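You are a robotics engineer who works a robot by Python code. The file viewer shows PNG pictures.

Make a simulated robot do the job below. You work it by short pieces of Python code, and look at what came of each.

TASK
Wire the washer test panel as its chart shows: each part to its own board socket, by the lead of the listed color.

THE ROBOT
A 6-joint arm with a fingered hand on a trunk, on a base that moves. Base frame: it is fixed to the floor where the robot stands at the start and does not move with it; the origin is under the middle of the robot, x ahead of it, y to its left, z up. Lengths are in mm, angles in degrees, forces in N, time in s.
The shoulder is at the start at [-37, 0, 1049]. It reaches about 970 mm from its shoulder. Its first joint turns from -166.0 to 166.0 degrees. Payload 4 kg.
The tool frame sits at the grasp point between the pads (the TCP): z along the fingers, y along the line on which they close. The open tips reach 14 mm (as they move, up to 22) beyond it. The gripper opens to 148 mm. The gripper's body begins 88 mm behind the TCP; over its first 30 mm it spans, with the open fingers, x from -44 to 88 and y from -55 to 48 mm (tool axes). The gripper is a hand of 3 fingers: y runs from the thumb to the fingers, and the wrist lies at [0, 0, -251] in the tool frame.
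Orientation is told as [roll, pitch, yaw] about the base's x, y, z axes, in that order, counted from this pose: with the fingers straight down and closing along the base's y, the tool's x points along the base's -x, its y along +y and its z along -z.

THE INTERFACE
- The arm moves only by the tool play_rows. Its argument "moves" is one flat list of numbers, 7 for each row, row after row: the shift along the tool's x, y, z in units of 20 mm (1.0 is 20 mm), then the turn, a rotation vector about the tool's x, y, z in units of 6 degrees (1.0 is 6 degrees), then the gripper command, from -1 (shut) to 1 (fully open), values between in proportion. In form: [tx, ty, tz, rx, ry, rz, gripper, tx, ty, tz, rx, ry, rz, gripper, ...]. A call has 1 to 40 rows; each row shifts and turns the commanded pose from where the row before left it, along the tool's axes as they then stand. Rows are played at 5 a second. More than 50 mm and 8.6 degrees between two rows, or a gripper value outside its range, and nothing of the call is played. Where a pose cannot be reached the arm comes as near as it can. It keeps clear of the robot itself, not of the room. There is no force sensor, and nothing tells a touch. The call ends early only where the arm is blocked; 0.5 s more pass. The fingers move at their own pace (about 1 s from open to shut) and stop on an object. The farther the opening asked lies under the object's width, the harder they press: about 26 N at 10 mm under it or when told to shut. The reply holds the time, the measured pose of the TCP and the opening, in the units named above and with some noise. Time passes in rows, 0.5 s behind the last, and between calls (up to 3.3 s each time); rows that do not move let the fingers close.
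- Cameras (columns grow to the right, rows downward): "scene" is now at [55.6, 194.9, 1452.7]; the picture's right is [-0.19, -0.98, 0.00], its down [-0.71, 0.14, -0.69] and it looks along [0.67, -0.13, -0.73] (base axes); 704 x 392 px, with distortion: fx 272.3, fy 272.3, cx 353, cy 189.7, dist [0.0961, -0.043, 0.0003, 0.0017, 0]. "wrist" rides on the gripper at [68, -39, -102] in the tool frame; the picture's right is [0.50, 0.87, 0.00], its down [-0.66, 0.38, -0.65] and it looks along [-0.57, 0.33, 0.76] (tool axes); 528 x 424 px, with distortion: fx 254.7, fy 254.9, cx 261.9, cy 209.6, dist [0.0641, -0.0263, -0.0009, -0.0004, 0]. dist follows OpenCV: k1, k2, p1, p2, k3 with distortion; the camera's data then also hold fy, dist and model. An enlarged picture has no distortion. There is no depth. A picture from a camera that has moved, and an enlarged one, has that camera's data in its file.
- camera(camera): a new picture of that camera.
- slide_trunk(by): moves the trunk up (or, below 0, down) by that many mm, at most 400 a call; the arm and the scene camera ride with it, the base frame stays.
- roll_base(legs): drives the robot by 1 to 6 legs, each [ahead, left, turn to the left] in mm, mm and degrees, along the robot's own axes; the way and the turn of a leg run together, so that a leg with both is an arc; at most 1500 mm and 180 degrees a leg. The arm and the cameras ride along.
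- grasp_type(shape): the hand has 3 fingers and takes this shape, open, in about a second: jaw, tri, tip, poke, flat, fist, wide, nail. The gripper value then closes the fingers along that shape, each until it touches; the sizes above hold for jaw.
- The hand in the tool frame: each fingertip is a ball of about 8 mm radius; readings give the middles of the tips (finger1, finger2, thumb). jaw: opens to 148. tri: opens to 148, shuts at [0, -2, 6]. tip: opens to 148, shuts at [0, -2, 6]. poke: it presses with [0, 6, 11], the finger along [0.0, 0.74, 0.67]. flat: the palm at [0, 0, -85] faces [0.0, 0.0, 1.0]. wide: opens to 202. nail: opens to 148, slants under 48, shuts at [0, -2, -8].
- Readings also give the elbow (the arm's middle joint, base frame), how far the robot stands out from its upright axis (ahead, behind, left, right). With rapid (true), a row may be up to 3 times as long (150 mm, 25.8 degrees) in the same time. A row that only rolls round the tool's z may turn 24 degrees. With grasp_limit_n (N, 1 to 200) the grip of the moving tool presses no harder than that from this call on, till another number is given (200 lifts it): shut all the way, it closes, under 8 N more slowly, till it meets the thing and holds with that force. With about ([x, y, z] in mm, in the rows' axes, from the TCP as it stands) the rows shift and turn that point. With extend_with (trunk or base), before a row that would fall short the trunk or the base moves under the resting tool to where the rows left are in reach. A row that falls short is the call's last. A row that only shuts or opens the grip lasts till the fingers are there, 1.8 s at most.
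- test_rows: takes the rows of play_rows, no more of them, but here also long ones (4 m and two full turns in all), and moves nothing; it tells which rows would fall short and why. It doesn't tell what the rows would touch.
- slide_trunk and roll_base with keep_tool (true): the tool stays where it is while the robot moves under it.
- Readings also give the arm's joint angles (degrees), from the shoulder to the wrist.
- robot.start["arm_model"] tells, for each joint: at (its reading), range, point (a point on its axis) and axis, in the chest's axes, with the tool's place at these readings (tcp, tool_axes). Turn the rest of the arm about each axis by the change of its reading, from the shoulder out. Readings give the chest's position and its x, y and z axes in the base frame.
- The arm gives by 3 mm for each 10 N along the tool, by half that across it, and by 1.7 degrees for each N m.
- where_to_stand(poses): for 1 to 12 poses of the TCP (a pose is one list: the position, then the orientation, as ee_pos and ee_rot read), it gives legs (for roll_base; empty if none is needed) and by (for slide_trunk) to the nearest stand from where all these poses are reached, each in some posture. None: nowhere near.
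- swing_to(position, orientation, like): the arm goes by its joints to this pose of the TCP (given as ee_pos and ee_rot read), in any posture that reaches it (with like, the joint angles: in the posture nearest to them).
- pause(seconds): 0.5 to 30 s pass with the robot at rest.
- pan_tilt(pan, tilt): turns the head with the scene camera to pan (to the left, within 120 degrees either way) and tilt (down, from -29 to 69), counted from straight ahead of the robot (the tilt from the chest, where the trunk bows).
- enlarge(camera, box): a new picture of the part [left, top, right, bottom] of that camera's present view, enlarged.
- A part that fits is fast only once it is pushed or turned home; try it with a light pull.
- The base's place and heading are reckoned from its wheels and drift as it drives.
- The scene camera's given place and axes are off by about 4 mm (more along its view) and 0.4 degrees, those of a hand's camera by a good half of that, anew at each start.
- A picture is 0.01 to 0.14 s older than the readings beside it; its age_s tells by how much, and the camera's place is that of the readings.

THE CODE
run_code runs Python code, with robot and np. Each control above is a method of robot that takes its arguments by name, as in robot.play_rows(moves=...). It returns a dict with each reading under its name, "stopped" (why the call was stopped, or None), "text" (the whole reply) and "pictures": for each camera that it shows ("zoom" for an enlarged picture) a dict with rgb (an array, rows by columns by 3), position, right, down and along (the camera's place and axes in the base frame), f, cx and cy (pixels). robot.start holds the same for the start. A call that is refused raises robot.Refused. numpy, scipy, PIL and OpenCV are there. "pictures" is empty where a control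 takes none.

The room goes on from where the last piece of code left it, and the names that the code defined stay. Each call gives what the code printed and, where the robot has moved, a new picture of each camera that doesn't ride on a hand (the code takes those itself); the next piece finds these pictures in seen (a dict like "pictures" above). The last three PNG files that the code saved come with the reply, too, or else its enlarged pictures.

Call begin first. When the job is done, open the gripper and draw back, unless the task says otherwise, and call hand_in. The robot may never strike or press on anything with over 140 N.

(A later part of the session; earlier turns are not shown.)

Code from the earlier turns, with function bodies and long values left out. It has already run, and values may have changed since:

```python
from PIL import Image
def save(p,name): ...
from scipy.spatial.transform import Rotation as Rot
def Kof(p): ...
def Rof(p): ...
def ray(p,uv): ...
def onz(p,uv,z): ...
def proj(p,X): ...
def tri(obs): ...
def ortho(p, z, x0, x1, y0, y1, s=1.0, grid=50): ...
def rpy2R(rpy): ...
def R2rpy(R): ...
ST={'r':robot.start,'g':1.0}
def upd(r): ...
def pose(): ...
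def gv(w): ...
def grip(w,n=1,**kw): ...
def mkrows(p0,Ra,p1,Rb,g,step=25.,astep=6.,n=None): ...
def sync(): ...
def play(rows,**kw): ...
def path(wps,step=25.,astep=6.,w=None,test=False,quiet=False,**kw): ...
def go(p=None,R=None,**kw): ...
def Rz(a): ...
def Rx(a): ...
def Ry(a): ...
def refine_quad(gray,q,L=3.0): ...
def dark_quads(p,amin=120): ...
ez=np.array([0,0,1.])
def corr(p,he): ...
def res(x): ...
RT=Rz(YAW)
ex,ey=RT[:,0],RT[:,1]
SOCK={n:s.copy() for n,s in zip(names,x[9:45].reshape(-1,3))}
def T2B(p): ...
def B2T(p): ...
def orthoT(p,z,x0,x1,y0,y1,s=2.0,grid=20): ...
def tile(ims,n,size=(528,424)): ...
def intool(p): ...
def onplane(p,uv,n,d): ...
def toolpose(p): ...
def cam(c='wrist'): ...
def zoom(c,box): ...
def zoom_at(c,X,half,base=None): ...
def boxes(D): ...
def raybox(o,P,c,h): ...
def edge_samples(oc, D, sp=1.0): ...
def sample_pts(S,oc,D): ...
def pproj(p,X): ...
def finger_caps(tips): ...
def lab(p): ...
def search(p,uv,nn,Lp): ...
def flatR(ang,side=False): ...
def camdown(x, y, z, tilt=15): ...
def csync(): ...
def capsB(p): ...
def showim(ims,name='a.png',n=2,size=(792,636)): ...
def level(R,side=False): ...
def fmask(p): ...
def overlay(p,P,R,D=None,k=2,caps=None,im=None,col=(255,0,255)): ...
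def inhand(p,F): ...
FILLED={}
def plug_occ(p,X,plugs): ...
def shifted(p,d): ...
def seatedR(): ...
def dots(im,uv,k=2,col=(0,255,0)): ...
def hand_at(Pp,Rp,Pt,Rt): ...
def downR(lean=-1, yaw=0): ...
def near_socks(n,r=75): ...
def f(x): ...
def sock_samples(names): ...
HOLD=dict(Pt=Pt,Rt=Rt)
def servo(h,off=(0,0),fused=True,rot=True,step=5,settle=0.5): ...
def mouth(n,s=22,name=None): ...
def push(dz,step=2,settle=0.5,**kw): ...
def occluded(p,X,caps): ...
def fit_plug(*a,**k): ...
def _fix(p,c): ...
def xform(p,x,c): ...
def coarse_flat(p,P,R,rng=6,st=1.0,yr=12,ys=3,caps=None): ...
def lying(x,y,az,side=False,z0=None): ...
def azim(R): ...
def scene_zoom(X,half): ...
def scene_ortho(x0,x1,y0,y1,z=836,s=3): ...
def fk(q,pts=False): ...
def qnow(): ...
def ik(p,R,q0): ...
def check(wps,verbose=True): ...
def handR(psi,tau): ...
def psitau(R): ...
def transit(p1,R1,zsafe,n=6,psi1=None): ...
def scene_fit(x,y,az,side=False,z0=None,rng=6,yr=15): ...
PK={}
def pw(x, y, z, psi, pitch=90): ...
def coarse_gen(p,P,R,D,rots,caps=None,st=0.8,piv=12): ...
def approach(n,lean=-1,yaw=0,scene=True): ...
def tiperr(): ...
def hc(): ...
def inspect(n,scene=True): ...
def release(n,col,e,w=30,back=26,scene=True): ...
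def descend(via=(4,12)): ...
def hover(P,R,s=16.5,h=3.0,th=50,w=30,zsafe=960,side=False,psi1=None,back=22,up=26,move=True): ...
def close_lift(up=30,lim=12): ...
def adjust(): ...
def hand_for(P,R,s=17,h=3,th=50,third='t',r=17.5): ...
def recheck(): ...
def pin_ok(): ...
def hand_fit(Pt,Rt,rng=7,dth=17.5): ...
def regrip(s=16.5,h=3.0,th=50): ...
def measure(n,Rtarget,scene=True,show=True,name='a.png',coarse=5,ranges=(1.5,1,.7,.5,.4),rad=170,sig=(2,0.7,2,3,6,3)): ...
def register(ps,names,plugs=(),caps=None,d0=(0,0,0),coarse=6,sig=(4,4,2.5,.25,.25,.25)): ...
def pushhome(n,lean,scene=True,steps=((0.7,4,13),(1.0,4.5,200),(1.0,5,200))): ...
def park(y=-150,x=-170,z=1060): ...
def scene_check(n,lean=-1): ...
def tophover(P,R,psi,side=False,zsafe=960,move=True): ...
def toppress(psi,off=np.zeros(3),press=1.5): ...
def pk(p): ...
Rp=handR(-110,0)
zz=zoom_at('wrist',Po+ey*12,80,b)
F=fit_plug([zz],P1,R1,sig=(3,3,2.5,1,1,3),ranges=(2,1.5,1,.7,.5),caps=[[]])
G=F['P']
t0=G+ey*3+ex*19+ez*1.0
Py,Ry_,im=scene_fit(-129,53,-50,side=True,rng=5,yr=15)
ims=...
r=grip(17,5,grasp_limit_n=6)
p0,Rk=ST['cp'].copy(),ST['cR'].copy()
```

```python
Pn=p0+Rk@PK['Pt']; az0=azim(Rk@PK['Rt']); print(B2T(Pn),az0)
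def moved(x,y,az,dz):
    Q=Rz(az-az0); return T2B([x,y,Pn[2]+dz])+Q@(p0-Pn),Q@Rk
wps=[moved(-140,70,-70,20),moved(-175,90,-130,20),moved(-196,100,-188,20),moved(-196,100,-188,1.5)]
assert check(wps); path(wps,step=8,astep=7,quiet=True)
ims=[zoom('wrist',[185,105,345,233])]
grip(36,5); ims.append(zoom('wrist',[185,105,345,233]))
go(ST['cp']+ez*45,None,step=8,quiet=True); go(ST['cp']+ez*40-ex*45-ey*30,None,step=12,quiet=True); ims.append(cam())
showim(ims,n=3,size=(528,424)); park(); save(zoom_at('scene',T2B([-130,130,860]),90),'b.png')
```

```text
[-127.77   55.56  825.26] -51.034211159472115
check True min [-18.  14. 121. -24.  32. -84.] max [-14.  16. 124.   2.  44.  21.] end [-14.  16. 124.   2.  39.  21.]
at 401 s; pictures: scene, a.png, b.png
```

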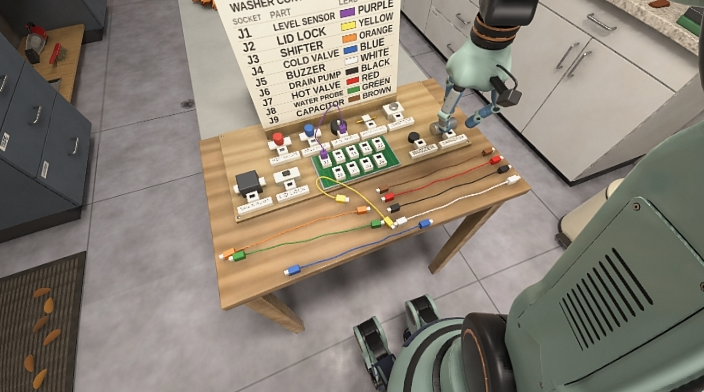

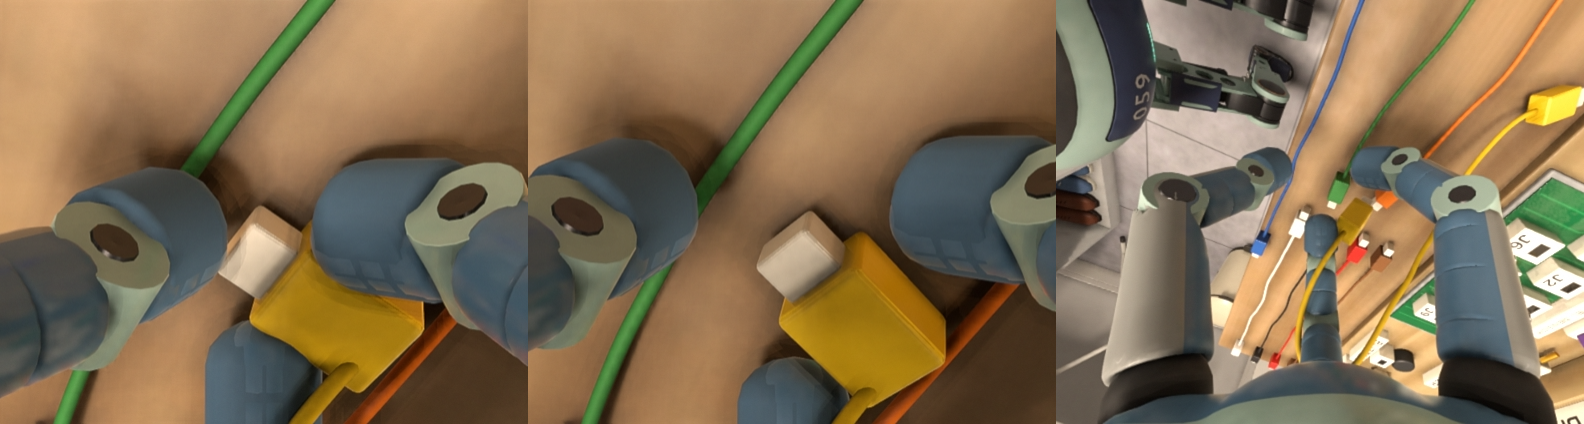

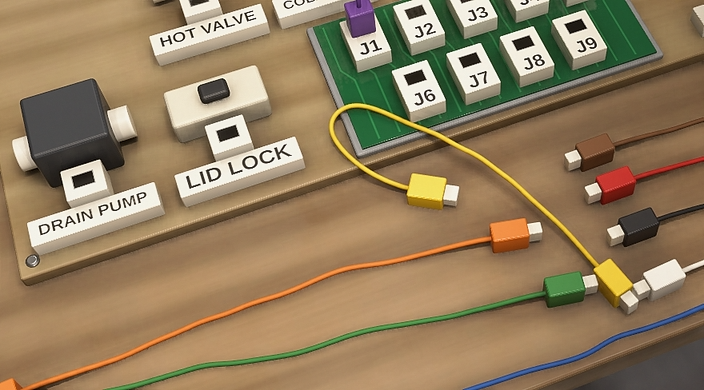

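```python
del FILLED['LID']
Image.fromarray(scene_ortho(-280,-40,-80,180,s=4)).save('a.png')
ims=[scene_zoom(T2B([-135,85,830]),30)['rgb'][:,110:594],scene_zoom(T2B([-225,-5,830]),30)['rgb'][:,110:594],scene_check('J1'),scene_check('LEVEL')]
showim(ims,'b.png',size=(660,530))
```

```text
seated J1 [-0.26  0.43 -0.05] ang [ 1.22 -0.58  0.03] [0.72]
seated LEVEL [-0.16  0.43 -0.02] ang [ 1.61 -0.92  1.07] [0.66]
at 401 s; pictures: a.png, b.png
```

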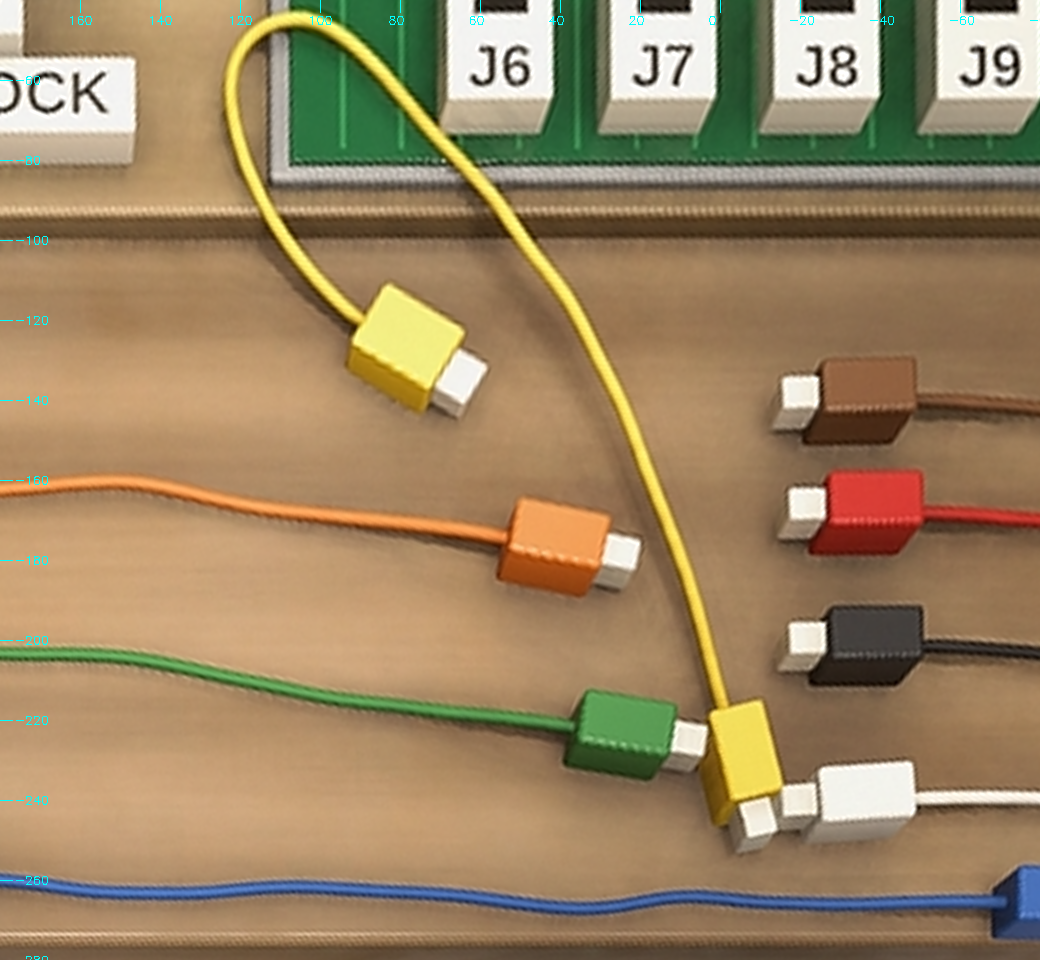

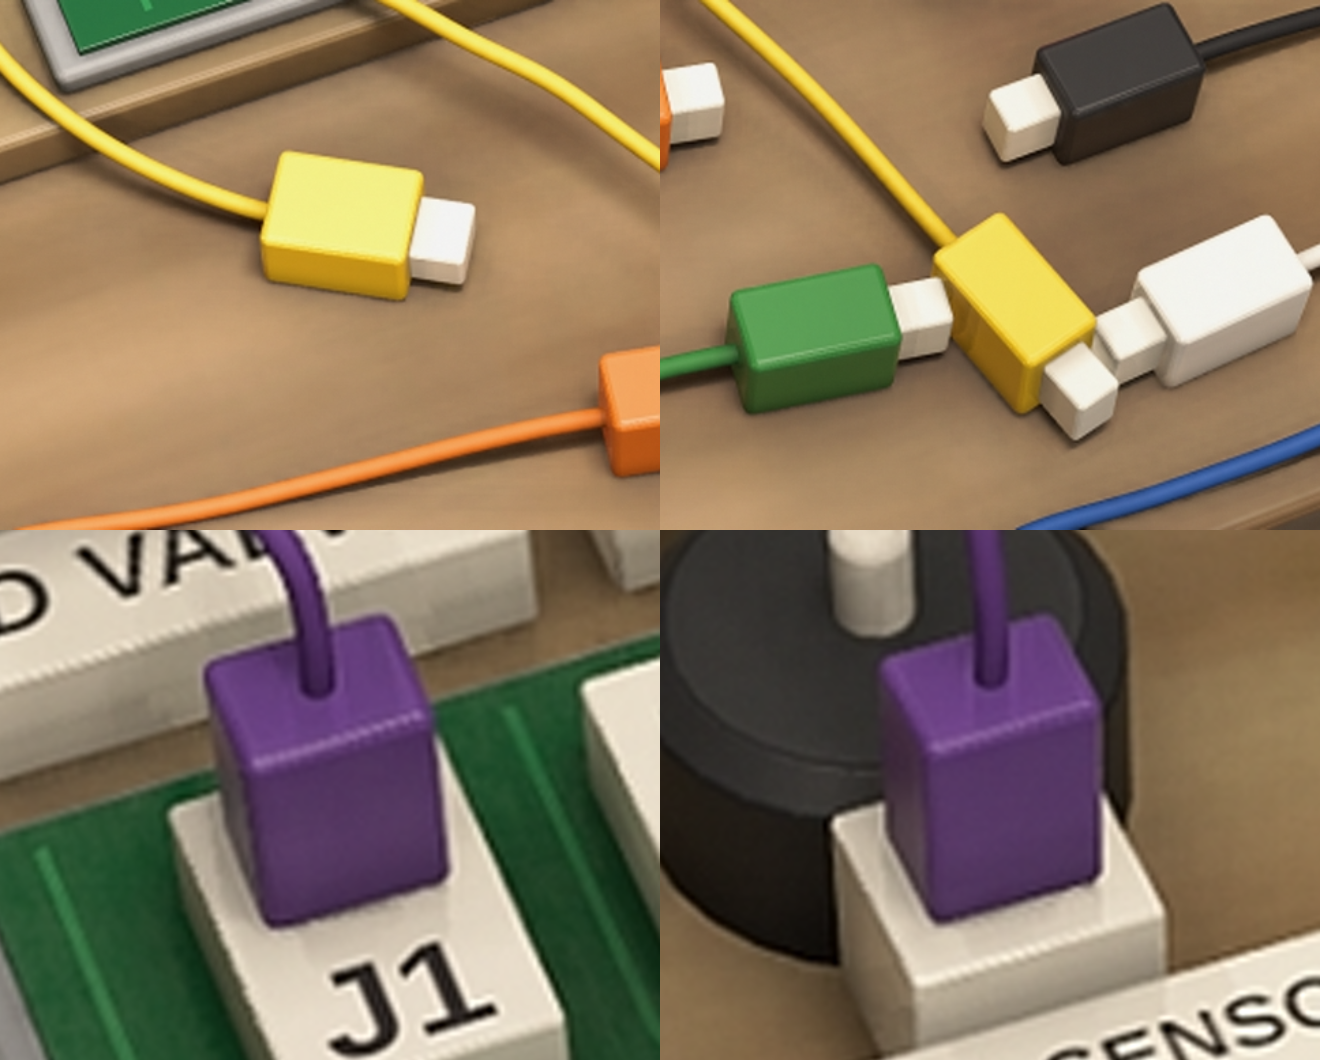

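```python
Py,Ry_,im=scene_fit(-137,68,-120,side=True,rng=5,yr=15)
ims=hover(Py,Ry_,s=13,h=4.6,th=28,w=34,zsafe=950,side=True,back=20,up=34)
showim([im]+ims,n=3,size=(528,424))
if PK['ok']:
    i2=descend(via=(1,18))
    if not pin_ok(): i2=adjust()
    showim([im,ims[1]]+i2,n=3,size=(528,424))
```

```text
scene fit [-131.07   68.67  828.85] -119.9 [0.3]
hover fit [-130.08   69.12  827.44] -121.7 [0.92] [205] vs prior [ 0.99  0.46 -1.41] tips [[20.9, 12.2, 5.5], [-21.1, 12.9, 6.3], [0.0, -25.5, 5.3]]
pinch point in plug (a,n,up) [-16.07   0.8   10.04] [0.86] tips [[20.9, 12.2, 5.5], [-19.6, 10.1, 5.3], [0.0, -25.5, 5.3]]
pinch point in plug (a,n,up) [-14.81  -0.3    9.86] [0.86] tips [[20.9, 12.2, 5.5], [-21.4, 10.6, 5.8], [0.0, -25.5, 5.3]]
at 411 s; pictures: scene, a.png
```

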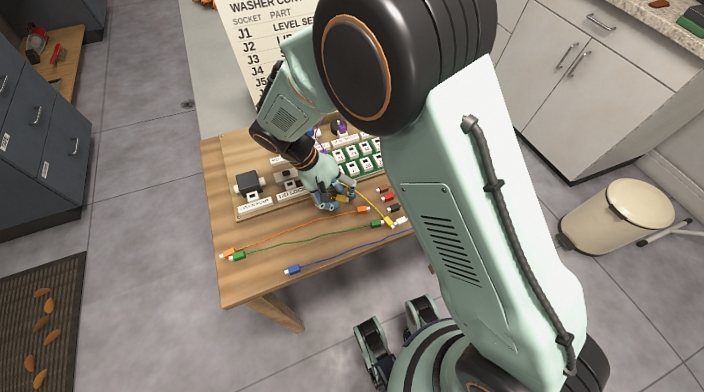

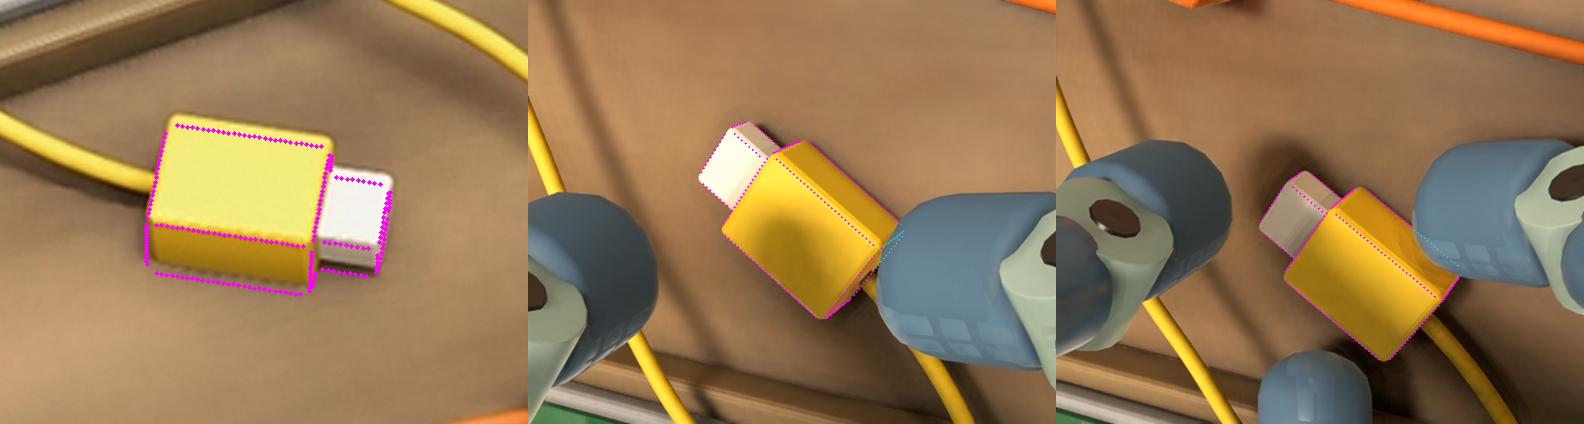

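```python
go(ST['cp']+ez*40,None,step=10,quiet=True); grip(40,3)
Py=T2B([-130.5,69,828.9]); Ry_=flatR(-121,True)
ims=hover(Py,Ry_,s=12,h=5.2,th=10,w=40,side=True,back=18,up=36,move='near')
zz=PK['z']; ST['cp'],ST['cR']=zz['tp'].copy(),zz['tR'].copy(); P,R=PK['P'],PK['R']
c=P-R[:,0]*11; Q=Rz(-22); hp,hR=hand_for(c+Q@(P-c),Q@level(R),s=11,h=5.2,th=10)
path([(hp+ez*22,hR),(hp,hR)],step=6,quiet=True); upd(robot.pause(seconds=0.5)); PK['Pt'],PK['Rt']=hR.T@(P-hp),hR.T@R
ims=ims[1:]+recheck(); showim(ims)
```

```text
hover fit [-129.98   67.9   828.7 ] -121.8 [0.84] [210] vs prior [ 0.52 -1.1  -0.2 ] tips [[23.8, 14.1, 6.1], [-23.6, 13.6, 5.4], [0.3, -28.0, 6.2]]
pinch point in plug (a,n,up) [-12.05   2.48   6.09] [0.85] tips [[23.8, 14.1, 6.1], [-23.1, 12.7, 5.7], [0.3, -28.0, 6.2]]
at 418 s; pictures: scene, a.png
```

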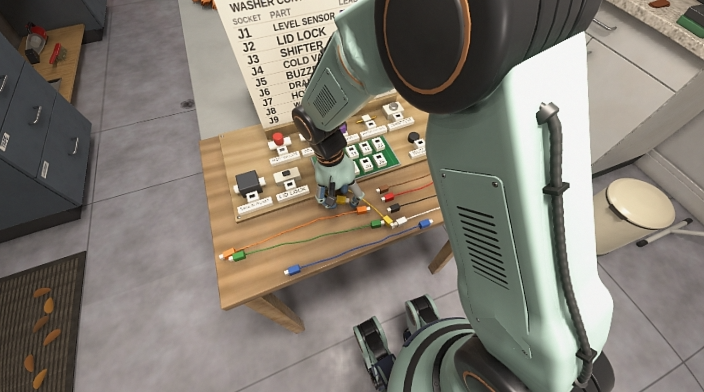

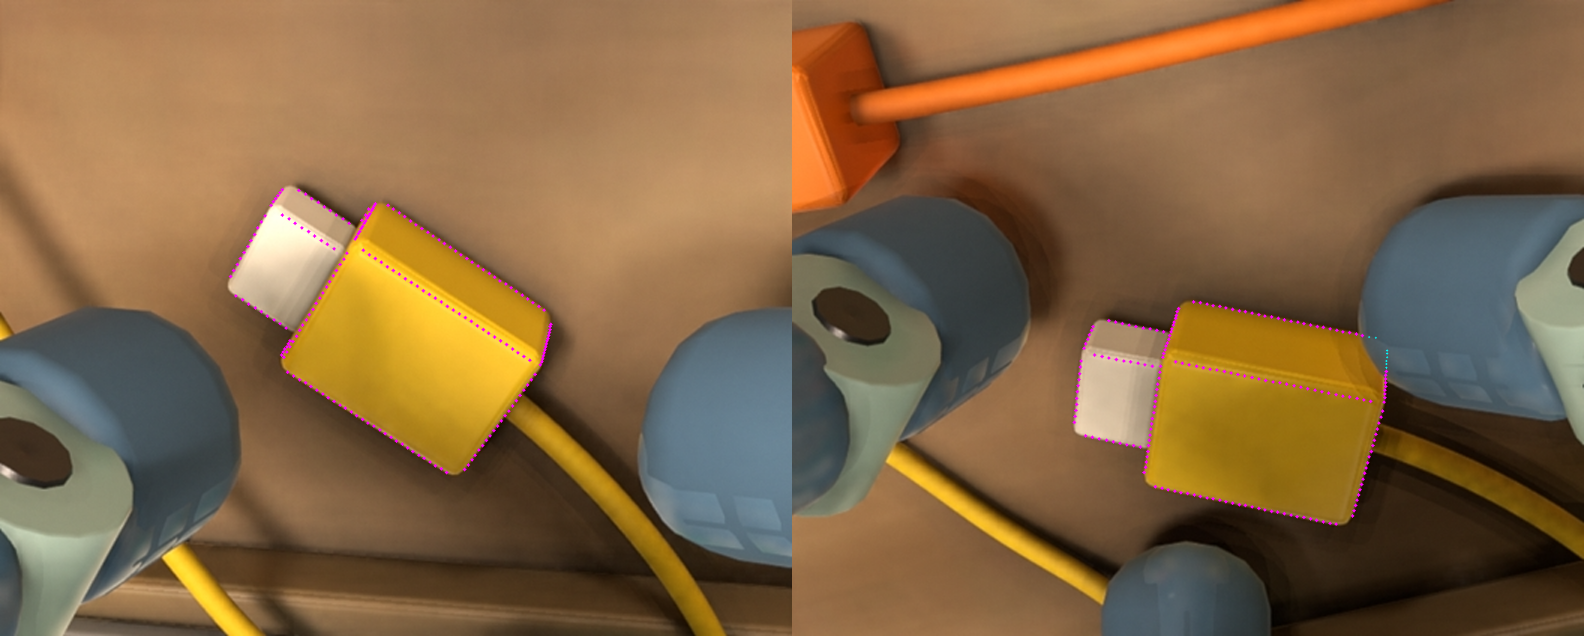

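```python
go(ST['cp']-ez*0.9+ST['cR'][:,1]*1.5,None,quiet=True)
grip(24,4,grasp_limit_n=6); r=grip(17,5); print(r['gripper_width'],r['fingertips'])
p0,Rk=ST['cp'].copy(),ST['cR'].copy()
go(p0+ez*25,None,step=5,quiet=True)
hp_,hR_=hand_for(np.zeros(3),np.eye(3),s=11,h=5.2,th=10)
ims=hand_fit(hR_.T@(-hp_)+[0,-2,0],hR_.T@Rx(90)); showim(ims,n=1)
```

```text
20.9 [[16.1, 8.3, 4.7], [-15.8, 8.0, 5.2], [0.4, -13.7, 5.1]]
in hand [-2.4  -6.23 15.39] theta 20.6 a [-0.14 -0.93  0.35] n [-0.02 -0.35 -0.94] [0.91] [101] 
  tips in plug [[-18.6, 4.4, 16.2], [-13.3, 5.3, -14.4], [0.9, 13.8, 3.0]]
at 423 s; pictures: scene, a.png
```

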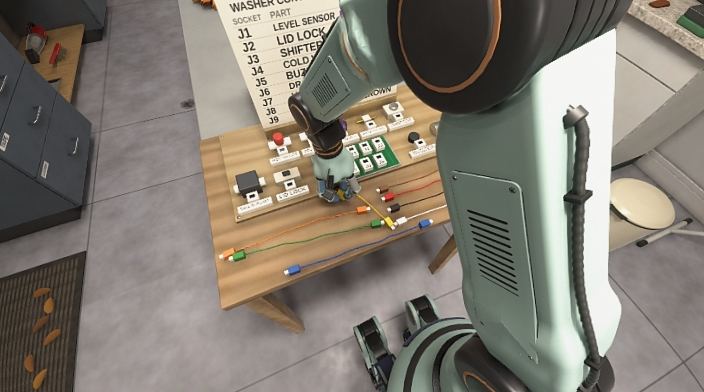

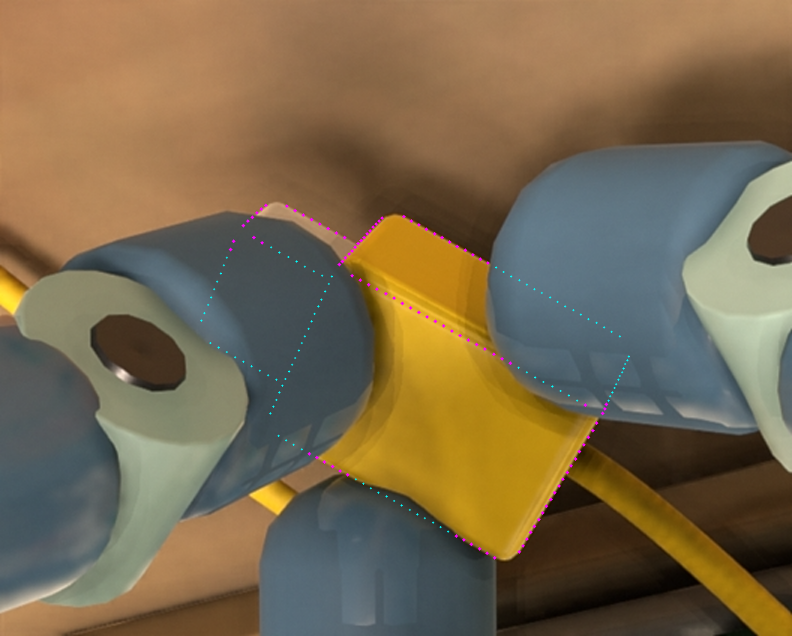

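```python
csync(); tau=-20
def hw(x,y,z,psi,tau): return T2B([x,y,z]),handR(psi,tau)
wps=[hw(-125,120,895,-185,-20),hw(-90,190,900,-250,-15),hw(-50,250,900,-300,-10)]
assert check(wps); path(wps,step=15,astep=7,quiet=True)
a_=zoom_at('scene',T2B([-170,60,830]),100); b_=cam()
wps=[hw(-50,290,900,-300,-10)]; path(wps,step=6,astep=7,quiet=True)
c_=zoom_at('scene',T2B([-170,60,830]),100); d_=cam()
showim([a_,b_,c_,d_],size=(704,450))
```

```text
check True min [-25.  20.  98.  -4.  41.  -6.] max [-13.  24. 107.  16.  66. 143.] end [-25.  23.  98.   2.  41. 143.]
at 430 s; pictures: scene, a.png
```

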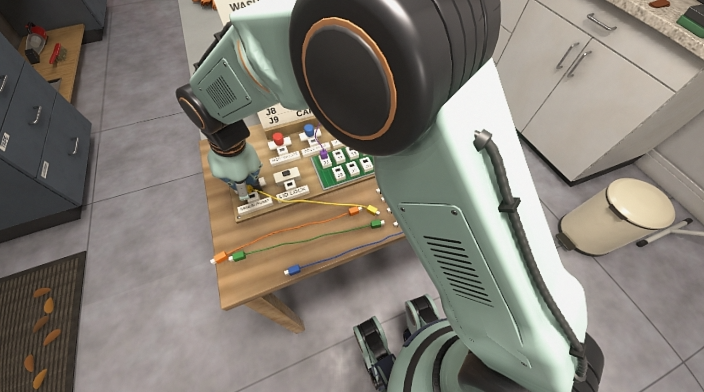

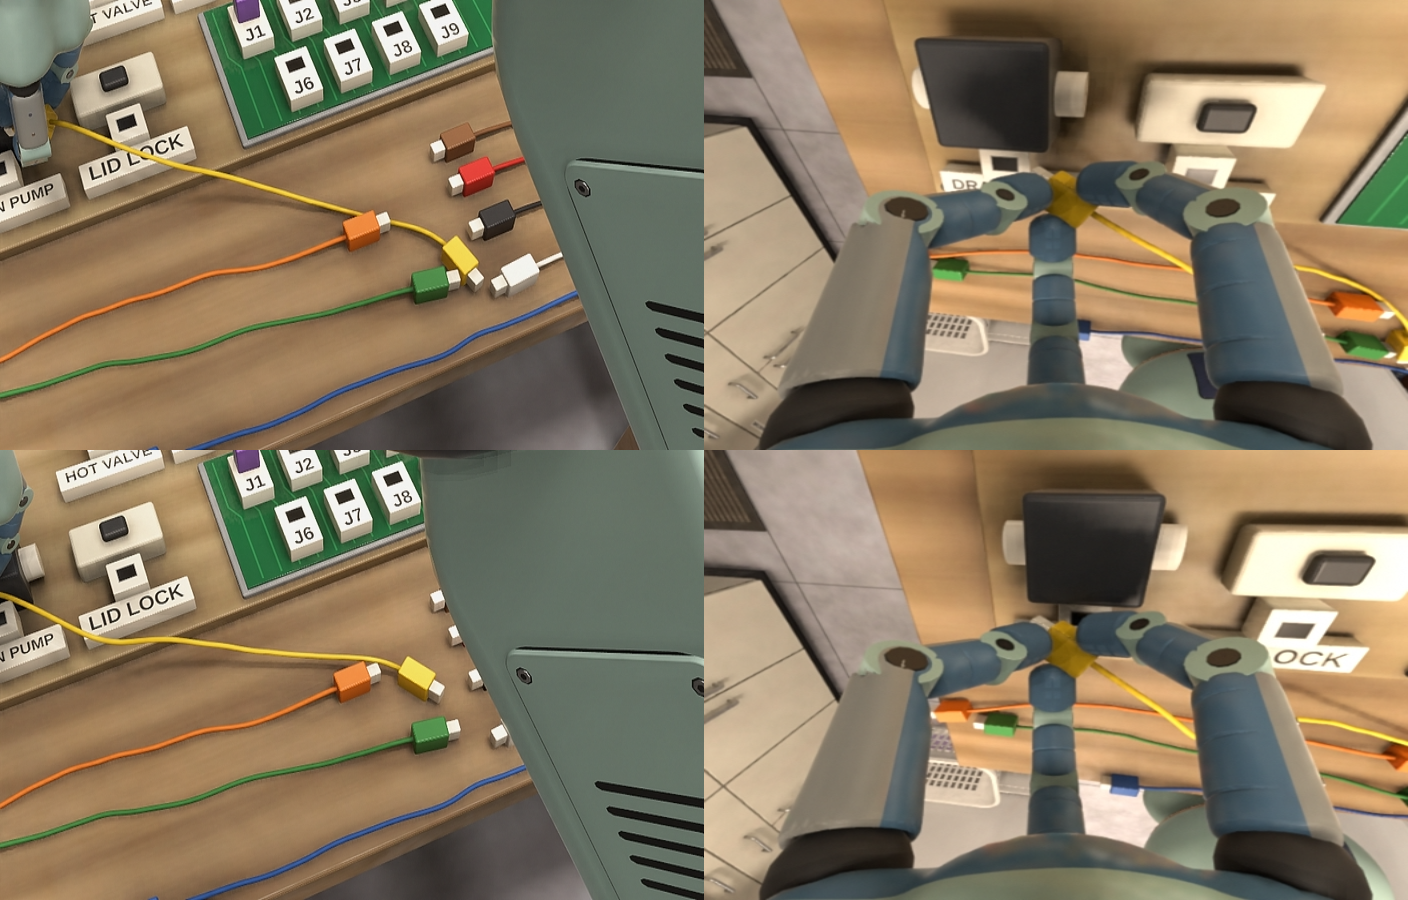

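```python
Image.fromarray(scene_ortho(-280,-60,-30,430,s=3)).save('a.png')
save(zoom_at('wrist',T2B([-170,385,830]),50),'b.png')
```

```text
at 430 s; pictures: a.png, b.png
```

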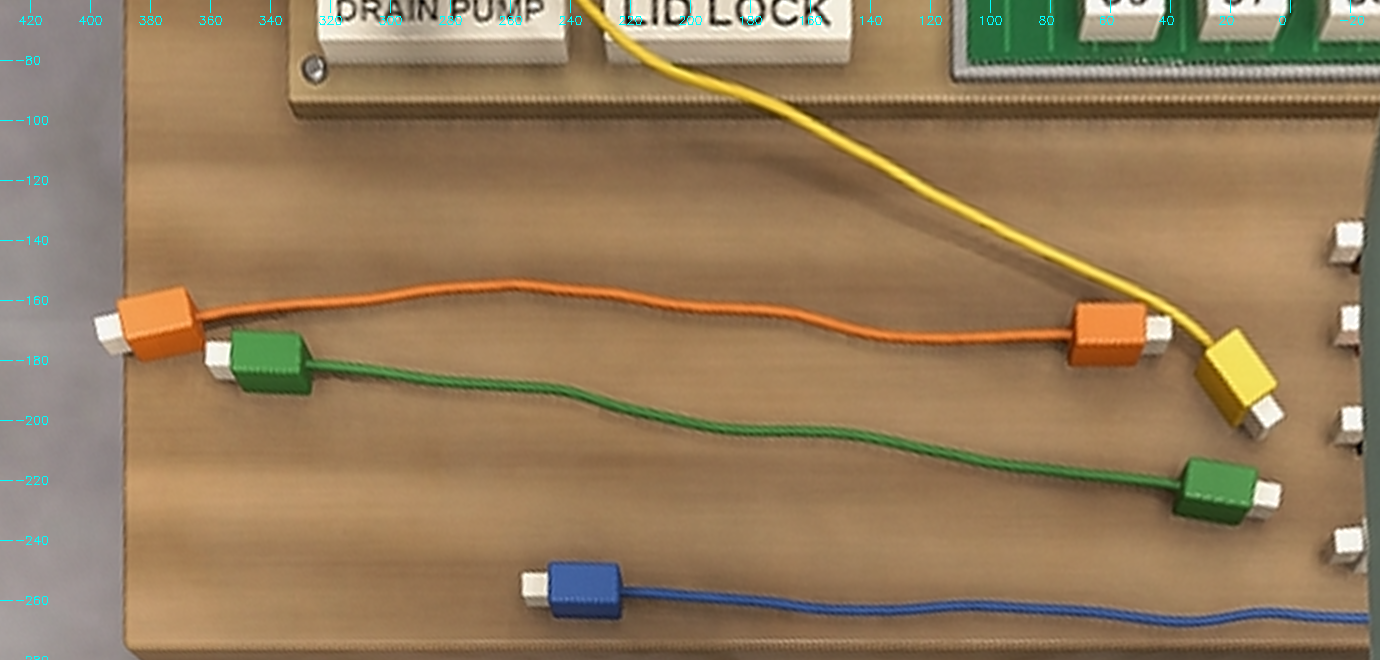

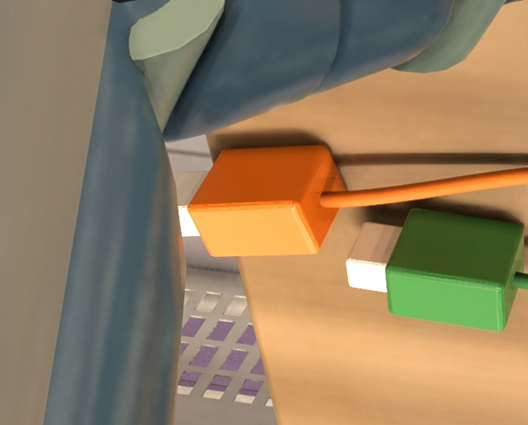

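```python
def lieR(az,pitch=0,side=False): return RT@Rz(az)@Ry(pitch)@(Rx(90) if side else np.eye(3))
def pl(x,y,z,az,pitch=0,side=False): return hand_at(T2B([x,y,z]),lieR(az,pitch,side),HOLD['Pt'],HOLD['Rt'])
ims=hand_fit(HOLD['Pt'],HOLD['Rt'],rng=3,dth=10)
csync()
wps=[pl(-85,295,890,80,0,True),pl(-133,300,860,90,0,True),pl(-133,300,838,90,0,True)]
assert check(wps); path(wps,step=10,astep=6,quiet=True)
go(*pl(-133,300,828.0,90,0,True),step=3,quiet=True); r=upd(robot.pause(seconds=.5)); print(r['fingertips'])
grip(34,5); ims.append(zoom('wrist',[185,105,345,233]))
go(ST['cp']+ez*50,None,step=8,quiet=True); ims.append(cam()); showim(ims,n=3,size=(528,424))
park(); Image.fromarray(scene_ortho(-280,-60,-60,430,s=3)).save('b.png')
```

```text
in hand [-0.9  -5.45 17.52] theta 25.2 a [-0.02 -0.9   0.43] n [-0.01 -0.42 -0.91] [0.85] [110] 
  tips in plug [[-17.0, 5.4, 16.8], [-15.0, 7.1, -13.9], [-0.2, 14.8, 1.1]]
check True min [-27.  19. 102.  14.  29.  80.] max [-23.  23. 115.  41.  35. 126.] end [-24.  23. 115.  41.  29.  80.]
[[15.1, 8.8, 6.2], [-15.1, 8.2, 5.9], [-0.2, -17.2, 6.0]]
at 444 s; pictures: scene, a.png, b.png
```

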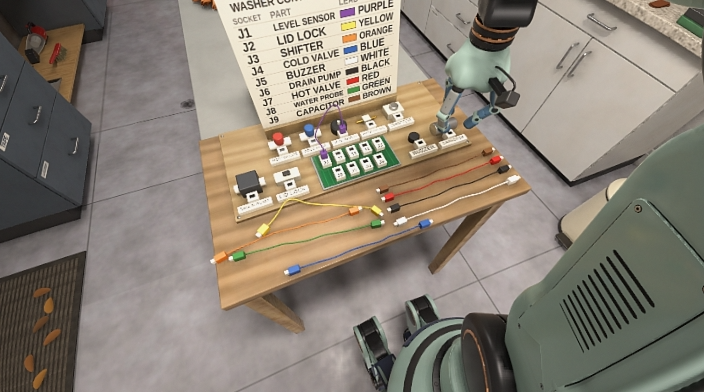

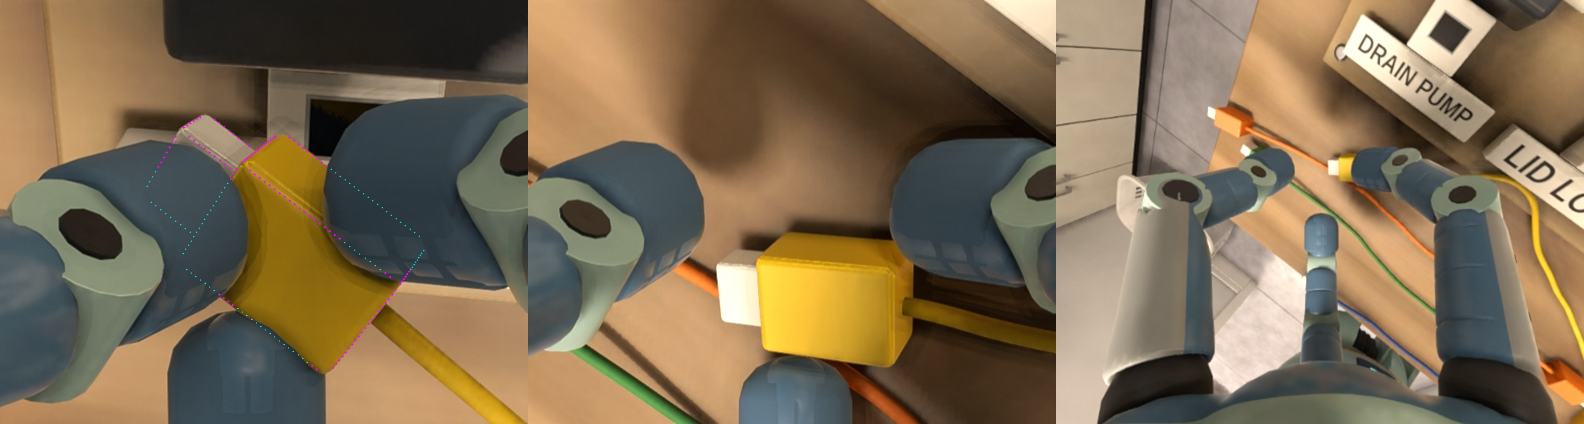

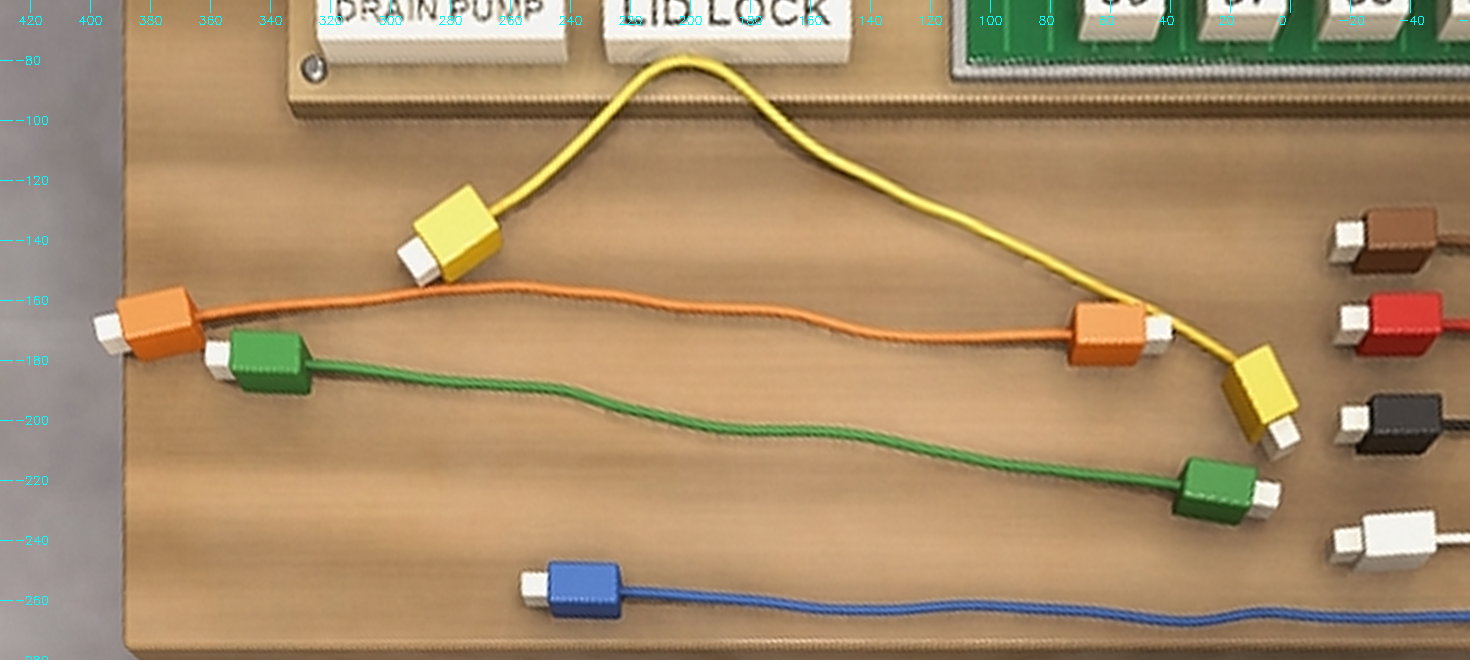

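```python
Py,Ry_,im=scene_fit(-201,5,-155,rng=5,yr=15)
def hover_yaw(P,R,dyaw,s=16.5,h=3.2,th=50,w=34,side=False,zsafe=960,back=22,up=30):
    c=P-R[:,0]*s; Q=Rz(dyaw); hp,hR=hand_for(c+Q@(P-c),Q@level(R),s=s,h=h,th=th); hv=hp-(Q@level(R))[:,0]*back+ez*up
    csync(); wps=transit(hv,hR,zsafe); assert check(wps,False)
    path(wps[:-1],step=35,astep=8,w=w,quiet=True); path(wps[-1:],step=15,quiet=True)
    ims=hover(P,R,s=s,h=h,th=th,w=w,side=side,move=False); PK['dyaw']=dyaw; return ims
def descend_yaw(via=(2,18)):
    zz=PK['z']; ST['cp'],ST['cR']=zz['tp'].copy(),zz['tR'].copy(); P,R=PK['P'],PK['R']
    c=P-R[:,0]*PK['s']; Q=Rz(PK['dyaw']); Rl=Q@level(R); hp,hR=hand_for(c+Q@(P-c),Rl,s=PK['s'],h=PK['h'],th=PK['th'])
    path([(hp-Rl[:,0]*via[0]+ez*via[1],hR),(hp,hR)],step=6,quiet=True); upd(robot.pause(seconds=0.5)); PK['Pt'],PK['Rt']=hR.T@(P-hp),hR.T@R
    return recheck()
ims=hover_yaw(Py,Ry_,17,s=14,w=32); showim([im]+ims,n=3,size=(528,424))
```

```text
scene fit [-200.11    3.68  830.46] -154.4 [0.69]
hover fit [-202.99    3.92  827.88] -154.5 [0.96] [153] vs prior [-2.88  0.24 -2.57] tips [[19.7, 11.5, 5.9], [-21.1, 11.6, 5.3], [0.4, -24.0, 6.4]]
at 449 s; pictures: scene, a.png
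```

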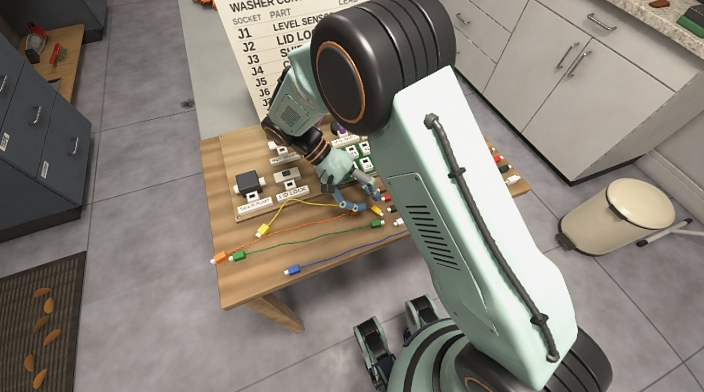

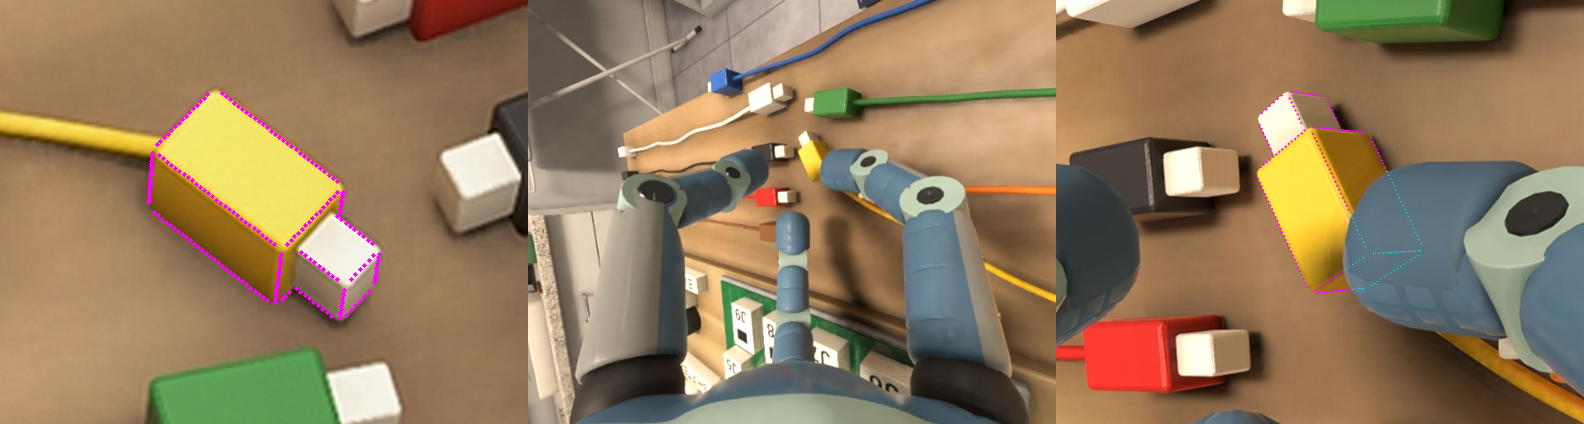

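```python
PK['h']=3.6
ims=descend_yaw()
r=grip(15,5,grasp_limit_n=6); print(r['fingertips']); ims.append(zoom('wrist',[185,105,345,233]))
grip(27,4); ims+=recheck(); print('plug az',azim(ST['cR']@PK['Rt']),'hand',psitau(ST['cR']))
showim(ims,n=3,size=(528,424))
```

```text
pinch point in plug (a,n,up) [-14.14   0.25   3.54] [0.94] tips [[19.7, 11.5, 5.9], [-21.1, 11.6, 5.3], [0.4, -24.0, 6.4]]
[[13.7, 6.7, 6.4], [-14.5, 8.7, 5.9], [-0.3, -16.2, 6.1]]
pinch point in plug (a,n,up) [-13.9   -0.13   3.6 ] [0.95] tips [[17.9, 11.1, 6.1], [-18.5, 11.1, 6.0], [-0.3, -22.5, 6.5]]
plug az -147.14060709803545 hand (np.float64(-137.53321520326858), np.float64(-50.00000000000001))
at 455 s; pictures: scene, a.png
```

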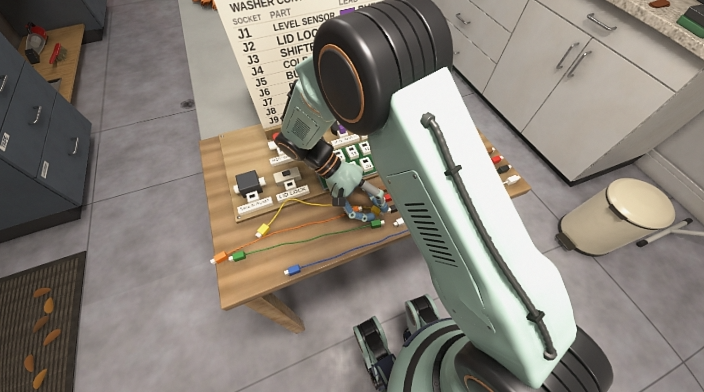

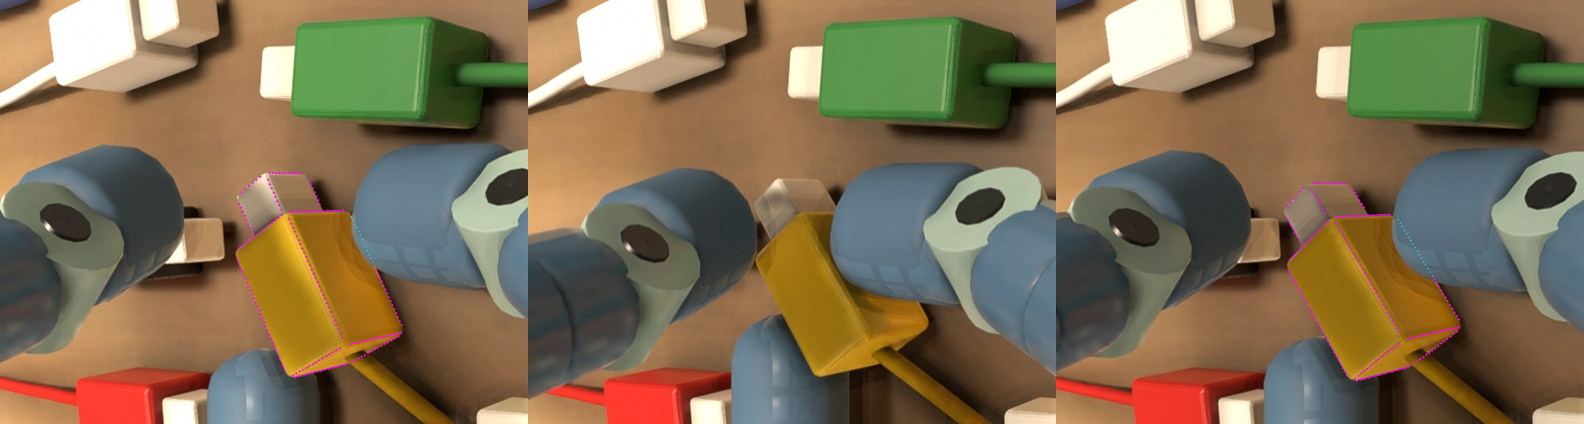

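```python
for i in range(2): grip(15,4); grip(26,3)
ims=recheck(); print('plug az',azim(ST['cR']@PK['Rt']))
ims=regrip(s=16.5,h=3.0,th=50)
if not pin_ok(): ims=adjust()
if pin_ok(): ims+=close_lift(35)
showim(ims)
```

```text
pinch point in plug (a,n,up) [-15.34   0.19   3.71] [0.92] tips [[17.9, 11.1, 5.9], [-18.5, 11.6, 6.1], [0.6, -20.3, 5.3]]
plug az -140.64239754913206
pinch point in plug (a,n,up) [-16.75  -0.3    3.22] [0.82] tips [[17.9, 11.1, 5.9], [-18.2, 10.3, 6.1], [0.6, -20.3, 5.3]]
closed 17.0 [[12.7, 5.5, 3.4], [-12.4, 5.1, 4.3], [0.2, -9.0, 2.1]]
in hand [-1.53 -1.93 19.8 ] theta 54.0 a [-0.01 -0.59  0.81] n [-1.    0.02 -0.  ] [0.91] [129] 
  tips in plug [[-17.8, -14.1, 3.4], [-16.6, 11.0, 3.6], [-10.2, -1.9, 16.1]]
at 466 s; pictures: scene, a.png
```

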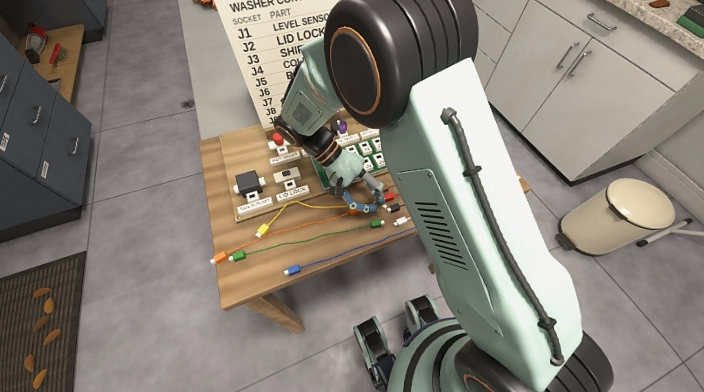

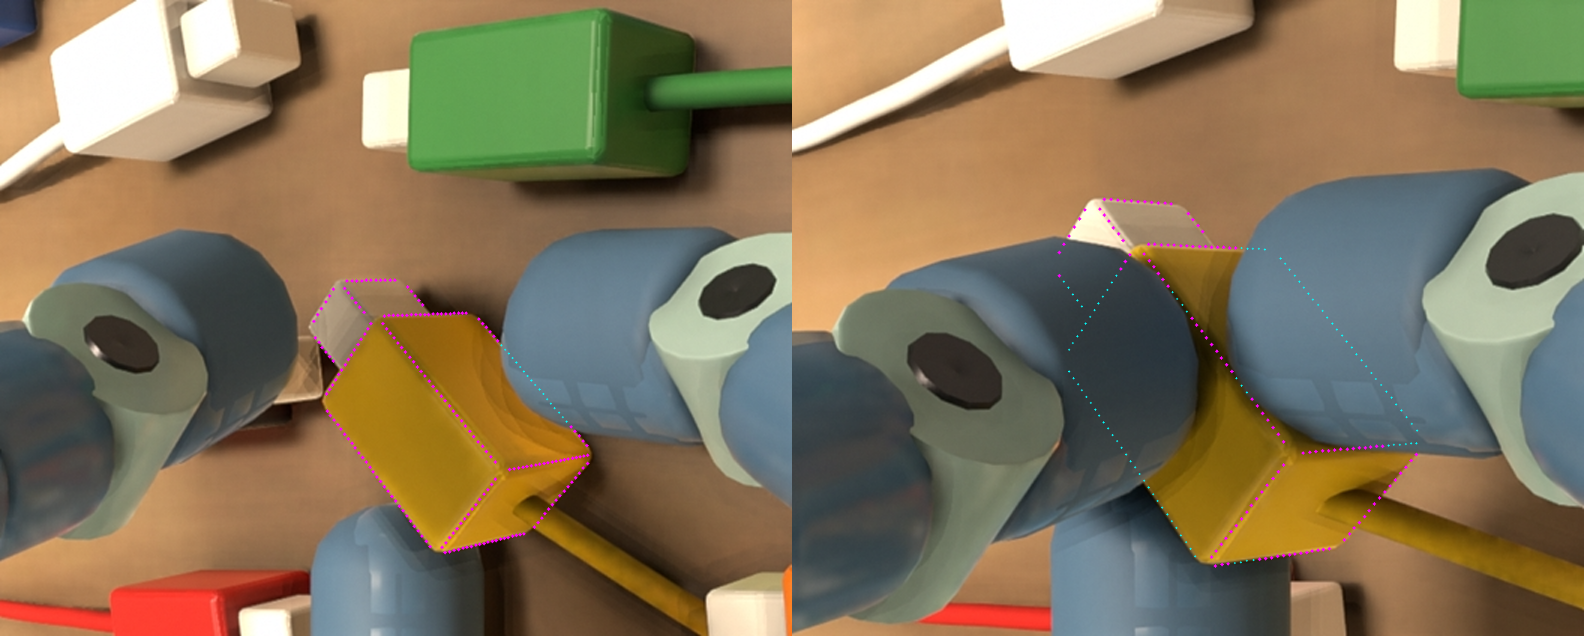

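```python
def align(n,lean=-1,scene=True,yaw=0,Rg=None):
    Rg=downR(lean,yaw) if Rg is None else Rg; ST['sock']=n; ST['dw']=RT@np.array([-1,-1.5,2.]); csync()
    go(*hand_at(SOCK[n]+ez*17,Rg,HOLD['Pt'],HOLD['Rt']),step=10,astep=4,quiet=True); upd(robot.pause(seconds=0.5))
    measure(n,Rg,scene=scene,coarse=6); L=HOLD['last']
    if L['inl']<0.55 or L['rinl']<0.6: print('POOR FIT'); return False
    for i in range(3):
        angerr=np.degrees(np.linalg.norm(Rot.from_matrix(HOLD['last']['R']@Rg.T).as_rotvec()))
        servo(11.3,rot=angerr>2.0); measure(n,Rg,scene=scene,coarse=2.5); t=tiperr(); L=HOLD['last']
        if L['inl']<0.55 or L['rinl']<0.6: print('POOR FIT'); return False
        if np.abs(t[:2]).max()<0.9: print('aligned',t); return True
    return False
csync()
wps=[pw(-185,10,890,220,15),pw(-130,15,905,250,54),pw(-50,25,905,270,90),pw(0,39,895,270,90)]
assert check(wps); path(wps,step=15,astep=6,quiet=True)
hand_fit(HOLD['Pt'],HOLD['Rt'],rng=3,dth=7.5)
ok=align('J2')
```

```text
check True min [ -14.    7.   91.  -18.   44. -130.] max [ 16.  30. 119.  42.  79. -14.] end [  13.   30.   91.   42.   65. -125.]
in hand [-1.47 -1.32 20.23] theta 54.0 a [-0.   -0.59  0.81] n [-1.    0.01  0.01] [0.75] [133] 
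  tips in plug [[-17.6, -14.2, 4.1], [-16.6, 10.9, 4.3], [-10.2, -1.9, 16.8]]
wrist: reg [-1.03 -0.73  2.31] n724 inl0.99 | plug Pt [-1.46 -0.85 20.55] [0.7] [129] rel [-0.01 -1.1  17.72] ang [0.69 0.84 0.21]
   scene: reg [ 5.49 -2.55 -2.12] n399 inl0.70 | [0.68, 0.24] [125, 142] slide -0.33 rel [ 0.25 -0.68 17.47] ang [ 0.95  0.86 -0.11]
wrist: reg [-1.03  0.51  1.99] n683 inl0.98 | plug Pt [-1.46 -0.96 20.51] [0.72] [127] rel [-0.46  0.16 12.37] ang [-0.03  0.88 -0.33]
   scene: reg [ 5.44 -2.54 -2.03] n382 inl0.68 | [0.74, 0.35] [126, 142] slide -0.77 rel [-0.18  0.64 12.04] ang [ 1.26  0.37 -0.54]
aligned [-0.23  0.84  3.18]
at 474 s; pictures: scene, a.png
```

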